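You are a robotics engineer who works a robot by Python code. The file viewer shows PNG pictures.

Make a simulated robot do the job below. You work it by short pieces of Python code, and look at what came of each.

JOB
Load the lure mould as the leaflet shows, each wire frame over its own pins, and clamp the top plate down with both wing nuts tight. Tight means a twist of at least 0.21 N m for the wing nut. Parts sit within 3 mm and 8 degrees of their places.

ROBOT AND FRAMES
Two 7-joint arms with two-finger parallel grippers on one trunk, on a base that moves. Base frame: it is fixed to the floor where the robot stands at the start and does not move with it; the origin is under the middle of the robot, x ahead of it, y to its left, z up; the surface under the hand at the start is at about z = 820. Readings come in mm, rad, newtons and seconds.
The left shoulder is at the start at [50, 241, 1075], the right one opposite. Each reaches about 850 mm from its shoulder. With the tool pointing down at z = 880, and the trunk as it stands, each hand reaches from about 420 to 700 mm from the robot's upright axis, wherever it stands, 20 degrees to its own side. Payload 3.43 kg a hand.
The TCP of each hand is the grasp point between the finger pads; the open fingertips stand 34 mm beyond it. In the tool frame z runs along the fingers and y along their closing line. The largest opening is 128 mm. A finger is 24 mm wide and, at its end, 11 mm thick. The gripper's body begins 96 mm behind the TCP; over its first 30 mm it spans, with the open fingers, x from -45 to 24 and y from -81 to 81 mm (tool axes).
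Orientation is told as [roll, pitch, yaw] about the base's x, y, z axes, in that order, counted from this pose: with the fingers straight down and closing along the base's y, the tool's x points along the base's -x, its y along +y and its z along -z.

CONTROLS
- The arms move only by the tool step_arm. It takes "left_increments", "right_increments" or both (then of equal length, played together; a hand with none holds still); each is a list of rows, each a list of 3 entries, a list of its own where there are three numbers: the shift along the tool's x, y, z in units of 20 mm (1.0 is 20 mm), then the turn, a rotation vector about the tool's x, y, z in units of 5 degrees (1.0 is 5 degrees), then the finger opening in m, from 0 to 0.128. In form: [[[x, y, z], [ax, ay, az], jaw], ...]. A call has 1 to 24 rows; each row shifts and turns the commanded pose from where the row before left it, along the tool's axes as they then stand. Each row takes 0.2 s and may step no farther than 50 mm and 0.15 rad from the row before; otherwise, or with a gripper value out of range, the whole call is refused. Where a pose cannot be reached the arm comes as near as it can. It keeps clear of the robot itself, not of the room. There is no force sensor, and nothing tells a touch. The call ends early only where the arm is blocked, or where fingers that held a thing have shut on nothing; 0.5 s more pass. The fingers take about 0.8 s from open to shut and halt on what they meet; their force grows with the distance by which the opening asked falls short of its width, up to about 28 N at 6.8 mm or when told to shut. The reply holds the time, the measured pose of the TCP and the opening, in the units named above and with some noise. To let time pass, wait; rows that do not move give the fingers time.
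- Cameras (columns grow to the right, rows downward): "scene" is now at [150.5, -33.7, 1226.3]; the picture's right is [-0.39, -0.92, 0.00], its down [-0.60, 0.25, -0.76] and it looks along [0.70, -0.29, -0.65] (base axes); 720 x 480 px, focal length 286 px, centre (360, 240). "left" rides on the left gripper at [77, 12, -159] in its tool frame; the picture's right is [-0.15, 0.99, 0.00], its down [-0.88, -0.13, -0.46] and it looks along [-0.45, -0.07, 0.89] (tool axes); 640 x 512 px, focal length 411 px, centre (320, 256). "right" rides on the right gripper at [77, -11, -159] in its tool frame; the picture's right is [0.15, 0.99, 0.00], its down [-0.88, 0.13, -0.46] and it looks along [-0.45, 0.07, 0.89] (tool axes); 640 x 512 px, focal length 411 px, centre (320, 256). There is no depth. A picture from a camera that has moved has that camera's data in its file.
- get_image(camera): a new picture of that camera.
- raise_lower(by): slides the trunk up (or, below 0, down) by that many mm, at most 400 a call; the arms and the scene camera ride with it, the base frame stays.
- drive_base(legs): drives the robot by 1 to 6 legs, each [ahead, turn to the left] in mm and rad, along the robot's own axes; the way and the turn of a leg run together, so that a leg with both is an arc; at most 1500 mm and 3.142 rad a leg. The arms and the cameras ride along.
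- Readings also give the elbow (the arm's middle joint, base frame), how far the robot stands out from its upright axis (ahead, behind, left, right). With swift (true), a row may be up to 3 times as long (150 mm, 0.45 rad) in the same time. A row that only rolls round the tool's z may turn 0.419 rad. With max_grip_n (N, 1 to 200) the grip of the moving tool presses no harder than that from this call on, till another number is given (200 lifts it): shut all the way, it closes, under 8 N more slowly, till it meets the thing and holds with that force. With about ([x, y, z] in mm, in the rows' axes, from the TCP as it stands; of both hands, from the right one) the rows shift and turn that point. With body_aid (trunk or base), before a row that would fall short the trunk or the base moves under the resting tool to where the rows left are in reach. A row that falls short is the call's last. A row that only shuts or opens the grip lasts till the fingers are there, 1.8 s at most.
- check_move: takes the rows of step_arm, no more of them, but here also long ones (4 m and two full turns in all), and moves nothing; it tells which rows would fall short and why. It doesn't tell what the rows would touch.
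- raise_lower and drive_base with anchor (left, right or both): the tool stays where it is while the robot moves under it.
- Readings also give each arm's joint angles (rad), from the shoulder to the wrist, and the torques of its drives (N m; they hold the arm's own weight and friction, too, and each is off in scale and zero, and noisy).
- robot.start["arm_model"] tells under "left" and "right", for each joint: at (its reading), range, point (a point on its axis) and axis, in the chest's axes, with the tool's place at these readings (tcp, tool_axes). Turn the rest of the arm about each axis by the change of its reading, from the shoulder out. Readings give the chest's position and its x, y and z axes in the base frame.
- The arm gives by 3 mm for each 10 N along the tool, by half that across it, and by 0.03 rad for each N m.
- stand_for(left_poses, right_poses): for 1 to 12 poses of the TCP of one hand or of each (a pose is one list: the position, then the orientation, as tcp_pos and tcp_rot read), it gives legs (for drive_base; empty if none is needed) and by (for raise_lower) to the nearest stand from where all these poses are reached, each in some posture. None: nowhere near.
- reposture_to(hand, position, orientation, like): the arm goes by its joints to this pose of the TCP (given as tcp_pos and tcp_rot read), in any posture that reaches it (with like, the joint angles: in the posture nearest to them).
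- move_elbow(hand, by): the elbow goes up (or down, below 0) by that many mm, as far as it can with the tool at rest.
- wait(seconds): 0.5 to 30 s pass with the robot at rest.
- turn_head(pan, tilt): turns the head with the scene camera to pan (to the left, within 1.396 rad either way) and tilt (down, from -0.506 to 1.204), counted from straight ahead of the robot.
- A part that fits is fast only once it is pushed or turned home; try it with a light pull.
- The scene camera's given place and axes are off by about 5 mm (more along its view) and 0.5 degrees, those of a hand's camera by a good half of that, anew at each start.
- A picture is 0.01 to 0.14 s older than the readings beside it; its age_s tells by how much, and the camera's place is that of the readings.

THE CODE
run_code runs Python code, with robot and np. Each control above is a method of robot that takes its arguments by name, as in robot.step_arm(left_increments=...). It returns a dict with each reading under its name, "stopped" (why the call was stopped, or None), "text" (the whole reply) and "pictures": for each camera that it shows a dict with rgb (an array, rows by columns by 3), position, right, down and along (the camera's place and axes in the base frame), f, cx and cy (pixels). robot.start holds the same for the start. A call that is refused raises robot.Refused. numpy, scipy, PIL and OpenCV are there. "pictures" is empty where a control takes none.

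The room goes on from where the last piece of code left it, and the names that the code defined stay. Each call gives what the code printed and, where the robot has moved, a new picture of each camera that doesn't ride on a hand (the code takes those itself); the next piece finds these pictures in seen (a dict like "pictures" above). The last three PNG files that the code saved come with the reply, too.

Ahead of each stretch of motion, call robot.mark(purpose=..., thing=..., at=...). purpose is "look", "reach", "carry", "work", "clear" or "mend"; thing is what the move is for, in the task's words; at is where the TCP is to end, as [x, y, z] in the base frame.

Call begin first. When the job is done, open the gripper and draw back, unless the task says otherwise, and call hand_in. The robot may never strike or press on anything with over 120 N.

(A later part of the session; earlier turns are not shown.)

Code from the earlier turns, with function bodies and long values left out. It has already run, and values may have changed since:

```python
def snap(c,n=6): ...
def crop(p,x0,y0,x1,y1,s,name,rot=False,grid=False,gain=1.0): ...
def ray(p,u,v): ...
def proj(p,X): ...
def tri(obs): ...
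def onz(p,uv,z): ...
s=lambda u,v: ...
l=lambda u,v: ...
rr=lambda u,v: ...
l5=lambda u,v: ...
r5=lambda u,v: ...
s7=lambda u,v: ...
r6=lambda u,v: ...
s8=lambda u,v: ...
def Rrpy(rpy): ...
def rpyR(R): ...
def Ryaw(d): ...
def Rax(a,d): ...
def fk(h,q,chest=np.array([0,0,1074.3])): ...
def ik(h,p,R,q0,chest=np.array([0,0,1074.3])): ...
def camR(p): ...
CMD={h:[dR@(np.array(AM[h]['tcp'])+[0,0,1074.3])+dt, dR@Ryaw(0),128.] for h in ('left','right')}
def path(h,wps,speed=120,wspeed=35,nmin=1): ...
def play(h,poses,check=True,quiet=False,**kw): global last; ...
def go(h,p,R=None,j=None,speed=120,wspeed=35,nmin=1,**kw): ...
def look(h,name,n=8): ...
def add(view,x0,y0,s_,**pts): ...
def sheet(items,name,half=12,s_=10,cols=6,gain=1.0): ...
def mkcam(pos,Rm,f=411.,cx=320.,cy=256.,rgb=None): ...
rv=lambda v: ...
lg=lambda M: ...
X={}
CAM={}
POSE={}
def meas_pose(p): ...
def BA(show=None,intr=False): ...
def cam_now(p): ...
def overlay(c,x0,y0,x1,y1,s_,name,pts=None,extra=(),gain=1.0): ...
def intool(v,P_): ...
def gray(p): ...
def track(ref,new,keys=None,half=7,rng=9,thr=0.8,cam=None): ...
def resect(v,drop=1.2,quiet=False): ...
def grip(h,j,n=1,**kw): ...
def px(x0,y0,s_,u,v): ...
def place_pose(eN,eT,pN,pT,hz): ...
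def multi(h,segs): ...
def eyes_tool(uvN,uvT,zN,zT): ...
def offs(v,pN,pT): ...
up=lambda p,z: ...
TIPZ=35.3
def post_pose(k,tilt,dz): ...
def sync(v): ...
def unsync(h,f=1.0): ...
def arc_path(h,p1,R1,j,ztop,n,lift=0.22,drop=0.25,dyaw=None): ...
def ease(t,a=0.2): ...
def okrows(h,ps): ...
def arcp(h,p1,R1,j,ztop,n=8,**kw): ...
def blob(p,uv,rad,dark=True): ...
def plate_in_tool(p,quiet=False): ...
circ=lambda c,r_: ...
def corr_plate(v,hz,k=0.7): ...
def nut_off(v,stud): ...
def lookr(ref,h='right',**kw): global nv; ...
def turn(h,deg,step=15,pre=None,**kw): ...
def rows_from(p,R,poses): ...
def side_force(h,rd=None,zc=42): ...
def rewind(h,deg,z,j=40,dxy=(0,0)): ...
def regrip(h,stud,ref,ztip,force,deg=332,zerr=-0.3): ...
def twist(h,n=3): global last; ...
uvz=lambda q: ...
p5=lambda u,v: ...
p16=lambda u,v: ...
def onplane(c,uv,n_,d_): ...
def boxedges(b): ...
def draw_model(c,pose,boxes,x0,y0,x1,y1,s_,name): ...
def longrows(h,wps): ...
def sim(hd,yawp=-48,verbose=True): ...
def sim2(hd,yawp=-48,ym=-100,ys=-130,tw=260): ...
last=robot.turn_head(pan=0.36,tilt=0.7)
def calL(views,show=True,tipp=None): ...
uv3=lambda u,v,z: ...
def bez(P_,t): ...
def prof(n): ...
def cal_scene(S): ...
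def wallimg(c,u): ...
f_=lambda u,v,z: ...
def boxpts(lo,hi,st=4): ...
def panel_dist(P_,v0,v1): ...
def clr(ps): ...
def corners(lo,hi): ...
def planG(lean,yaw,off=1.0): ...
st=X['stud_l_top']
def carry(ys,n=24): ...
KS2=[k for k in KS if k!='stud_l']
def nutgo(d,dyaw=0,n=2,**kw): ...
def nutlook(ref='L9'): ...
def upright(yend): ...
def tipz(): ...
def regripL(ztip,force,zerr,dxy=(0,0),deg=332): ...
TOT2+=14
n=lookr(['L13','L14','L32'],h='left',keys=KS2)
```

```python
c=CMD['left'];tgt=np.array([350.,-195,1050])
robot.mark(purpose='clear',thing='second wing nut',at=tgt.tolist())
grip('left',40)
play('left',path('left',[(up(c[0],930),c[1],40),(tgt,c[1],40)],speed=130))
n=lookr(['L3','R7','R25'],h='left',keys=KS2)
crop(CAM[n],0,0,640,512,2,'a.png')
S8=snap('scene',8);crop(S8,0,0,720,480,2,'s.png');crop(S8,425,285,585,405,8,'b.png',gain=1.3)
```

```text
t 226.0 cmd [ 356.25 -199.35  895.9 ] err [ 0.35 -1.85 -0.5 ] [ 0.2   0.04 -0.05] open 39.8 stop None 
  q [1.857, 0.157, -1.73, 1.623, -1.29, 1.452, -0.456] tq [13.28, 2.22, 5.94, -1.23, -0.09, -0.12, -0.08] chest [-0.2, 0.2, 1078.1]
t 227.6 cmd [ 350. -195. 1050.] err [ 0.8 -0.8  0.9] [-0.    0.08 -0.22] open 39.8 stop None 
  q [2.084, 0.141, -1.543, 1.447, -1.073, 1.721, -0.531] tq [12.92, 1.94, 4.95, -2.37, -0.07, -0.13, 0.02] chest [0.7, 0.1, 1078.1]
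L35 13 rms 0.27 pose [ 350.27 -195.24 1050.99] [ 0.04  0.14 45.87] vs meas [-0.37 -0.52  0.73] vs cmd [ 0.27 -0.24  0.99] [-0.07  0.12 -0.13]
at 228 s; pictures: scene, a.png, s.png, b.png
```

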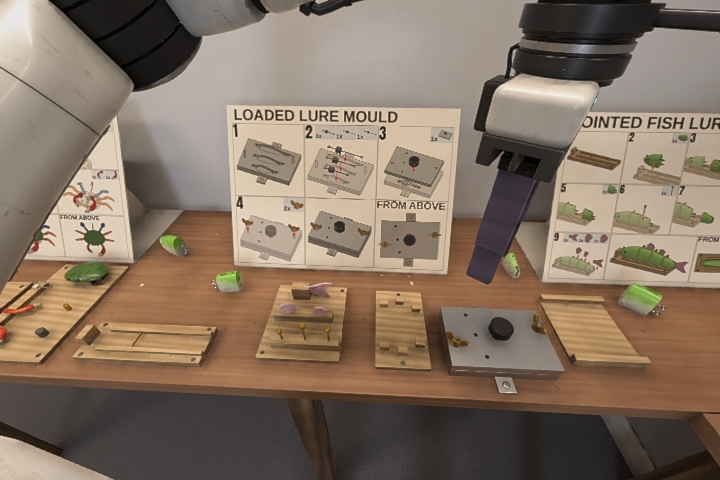

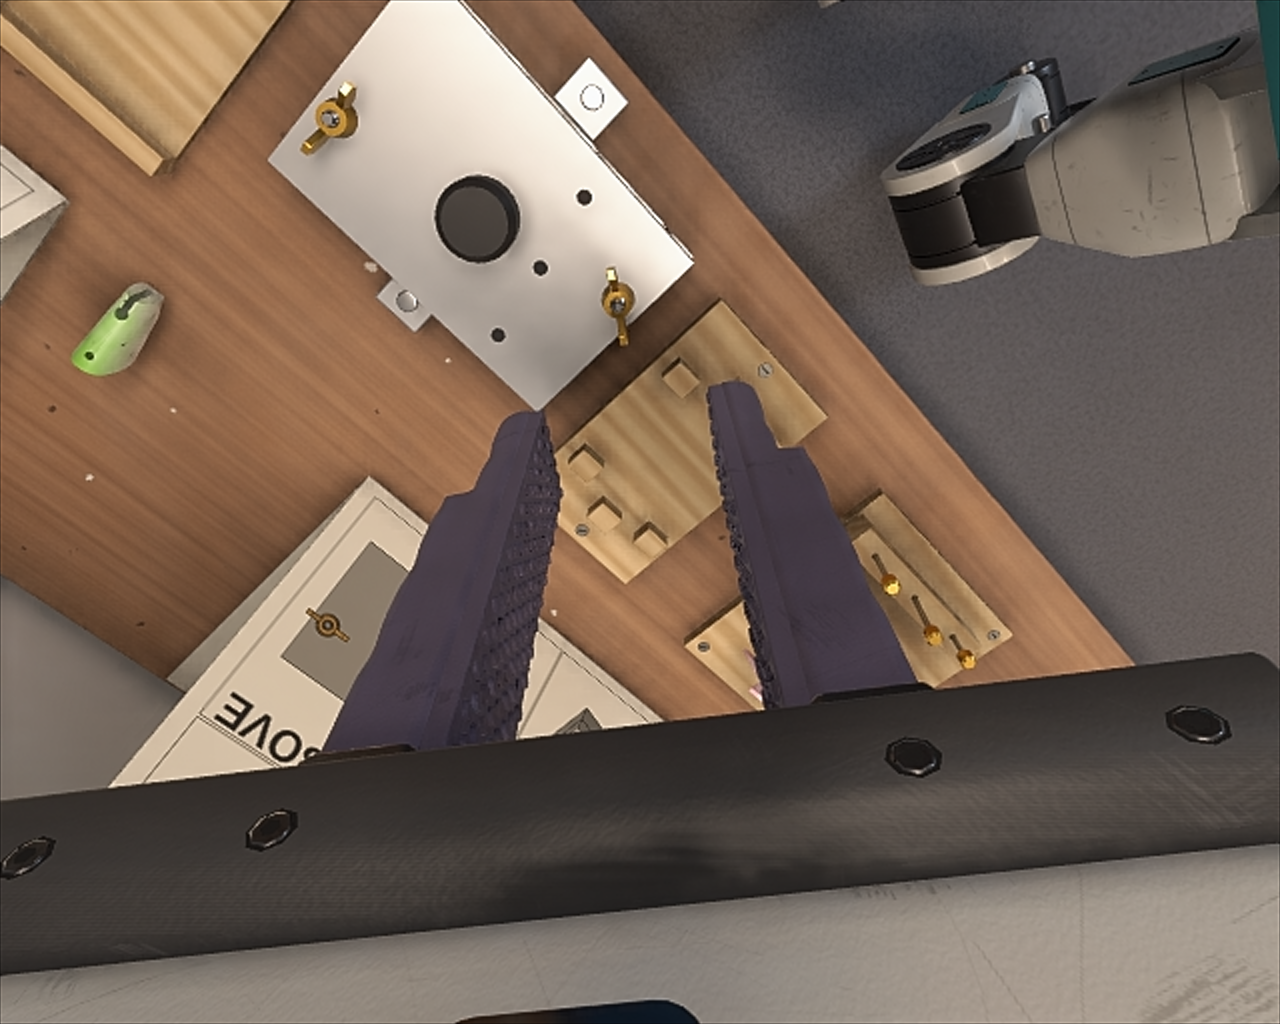

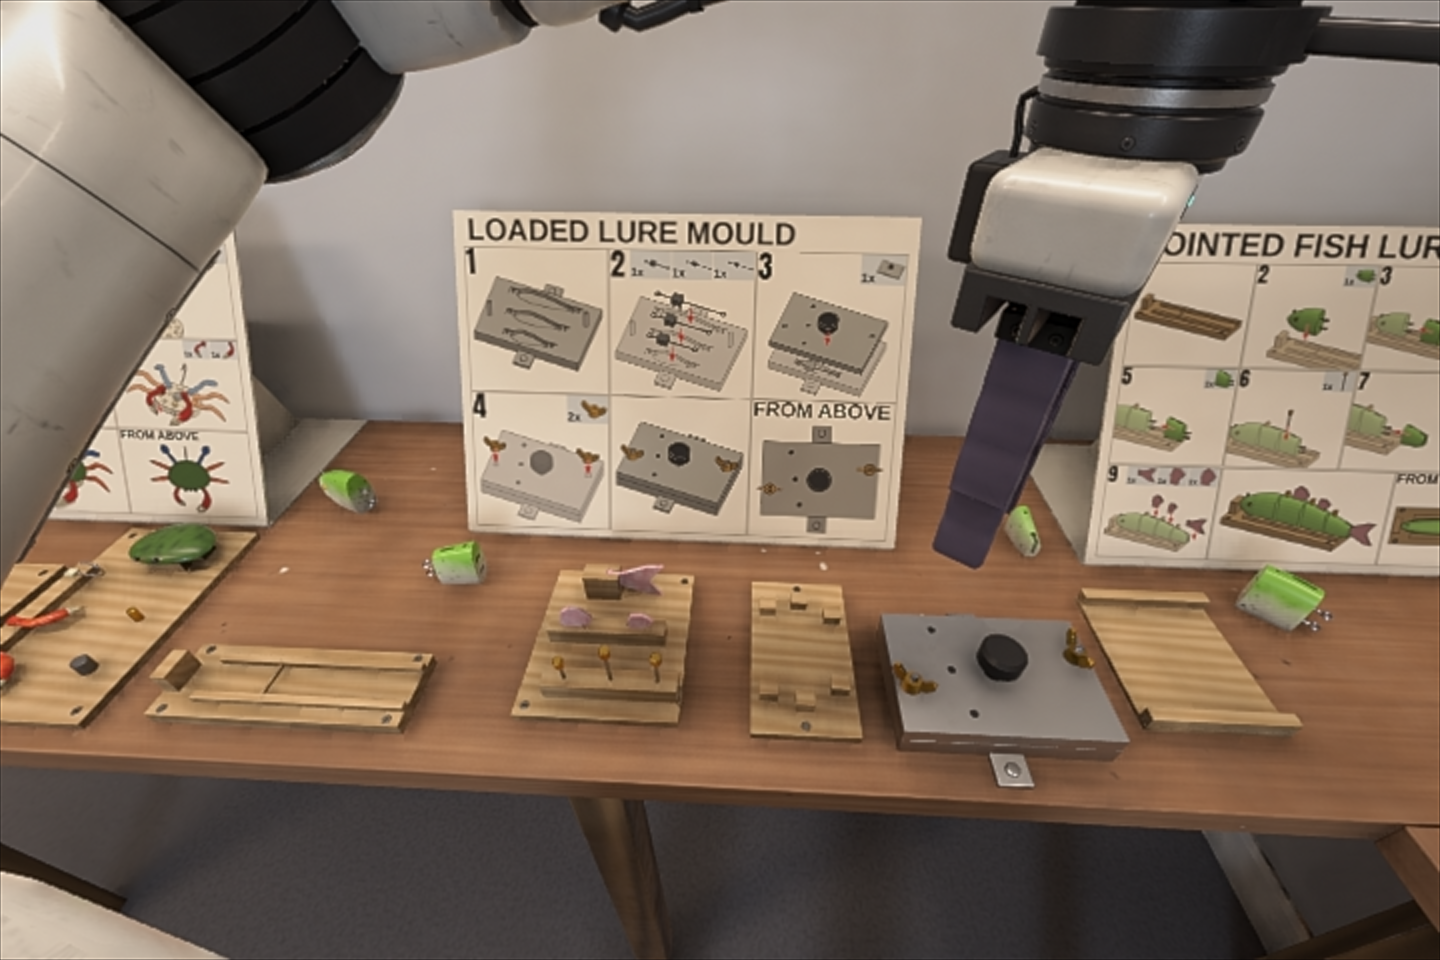

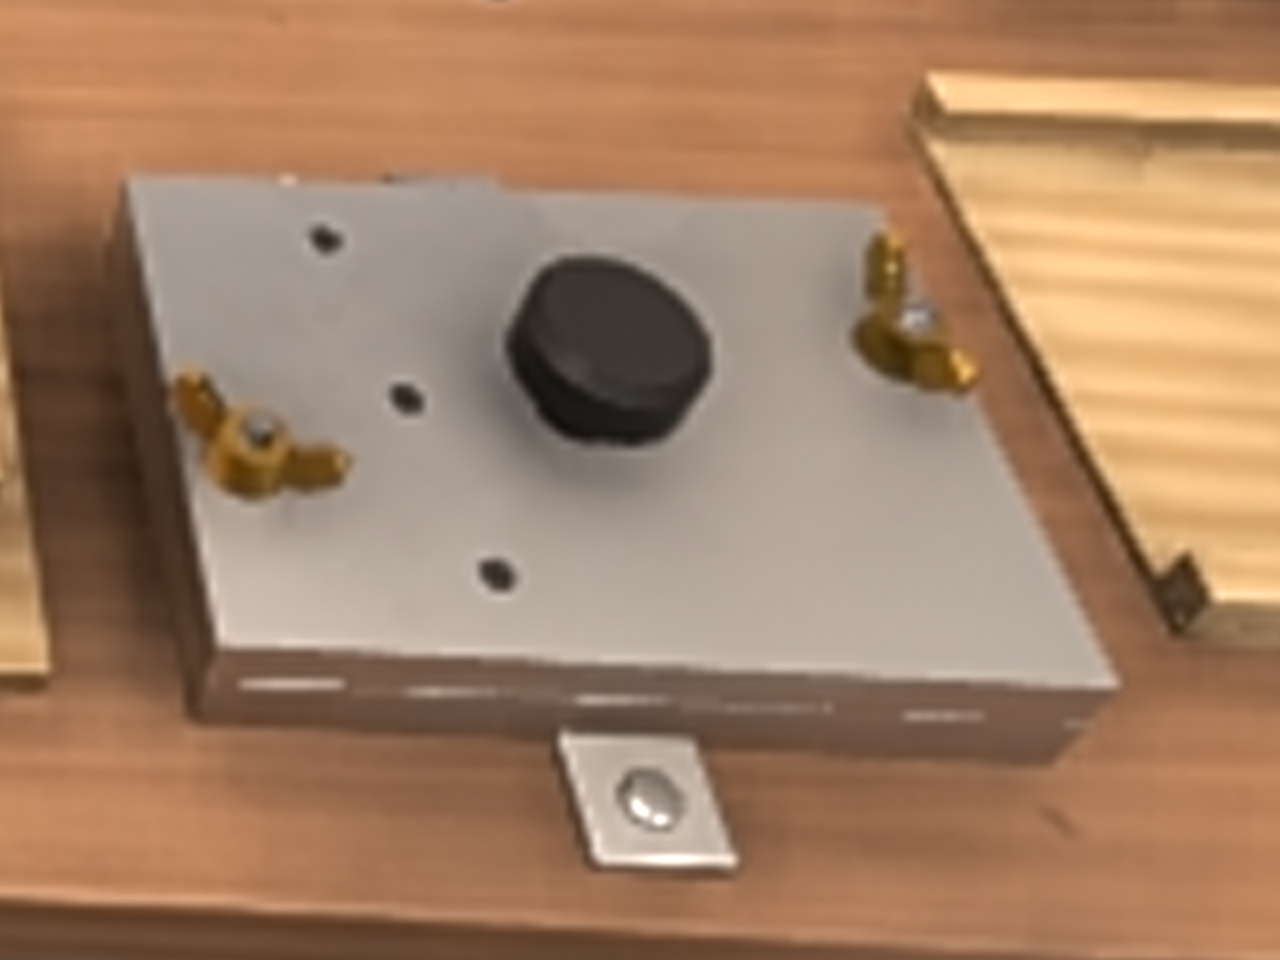

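```python
c=CAM['L35']
ex_=[]
for s_,ya in ((X['stud_l2'],47.5),(X['stud_r_top'],-5)):
    d=np.array([np.cos(np.radians(ya)),np.sin(np.radians(ya)),0])
    ex_+=[up(s_,863.2)+13.9*d,up(s_,863.2)-13.9*d,up(s_,860.9)]
overlay(c,135,25,355,190,6,'a.png',pts=['pp_g1','pp_g2','pp_g3'],extra=ex_)
print(last['left_opening'],last['right_opening'],last['left_tcp_pos'],last['right_tcp_pos'])
r=snap('right',4);crop(r,0,0,640,512,1.5,'b.png')
```

```text
39.8 40.7 [350.8, -195.8, 1050.9] [87.1, -492.1, 1049.6]
at 228 s; pictures: a.png, b.png
```

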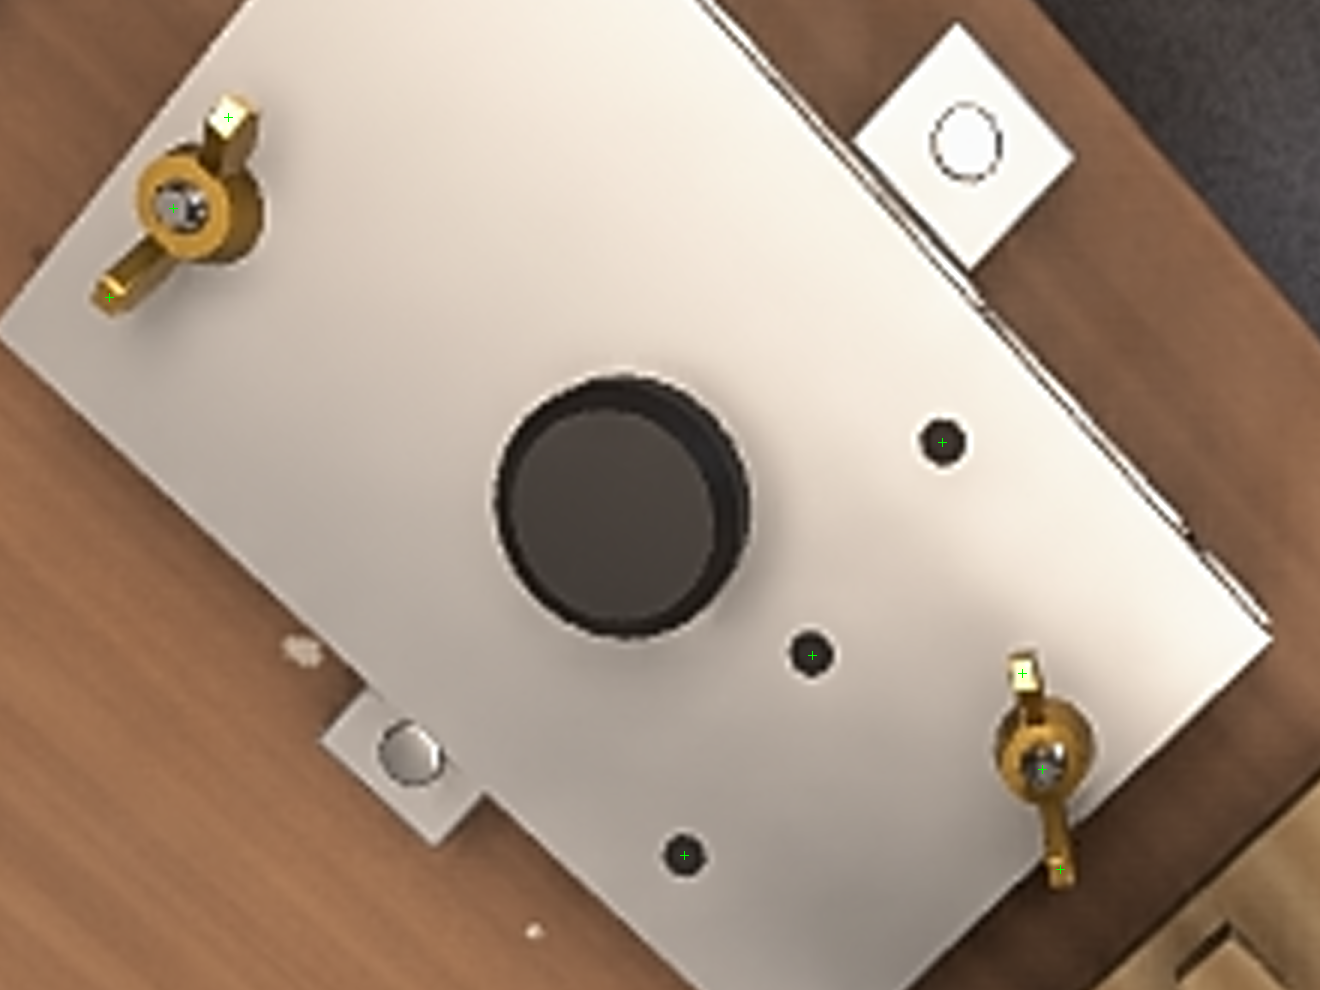

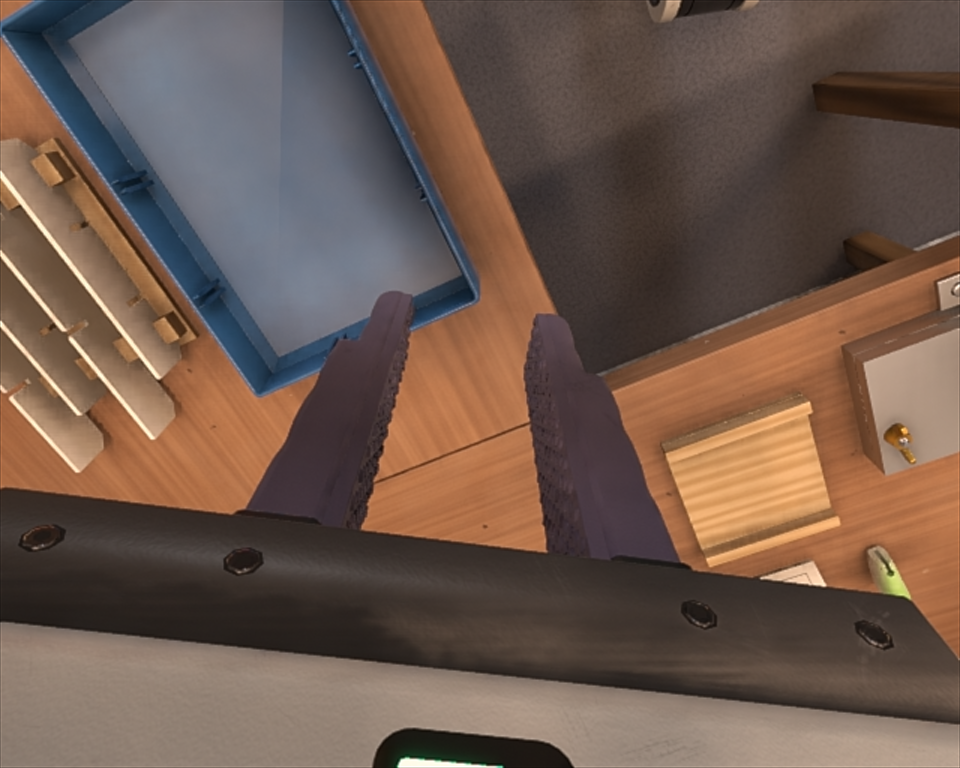

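Request:
hand_in()

```text
Handed in.
```

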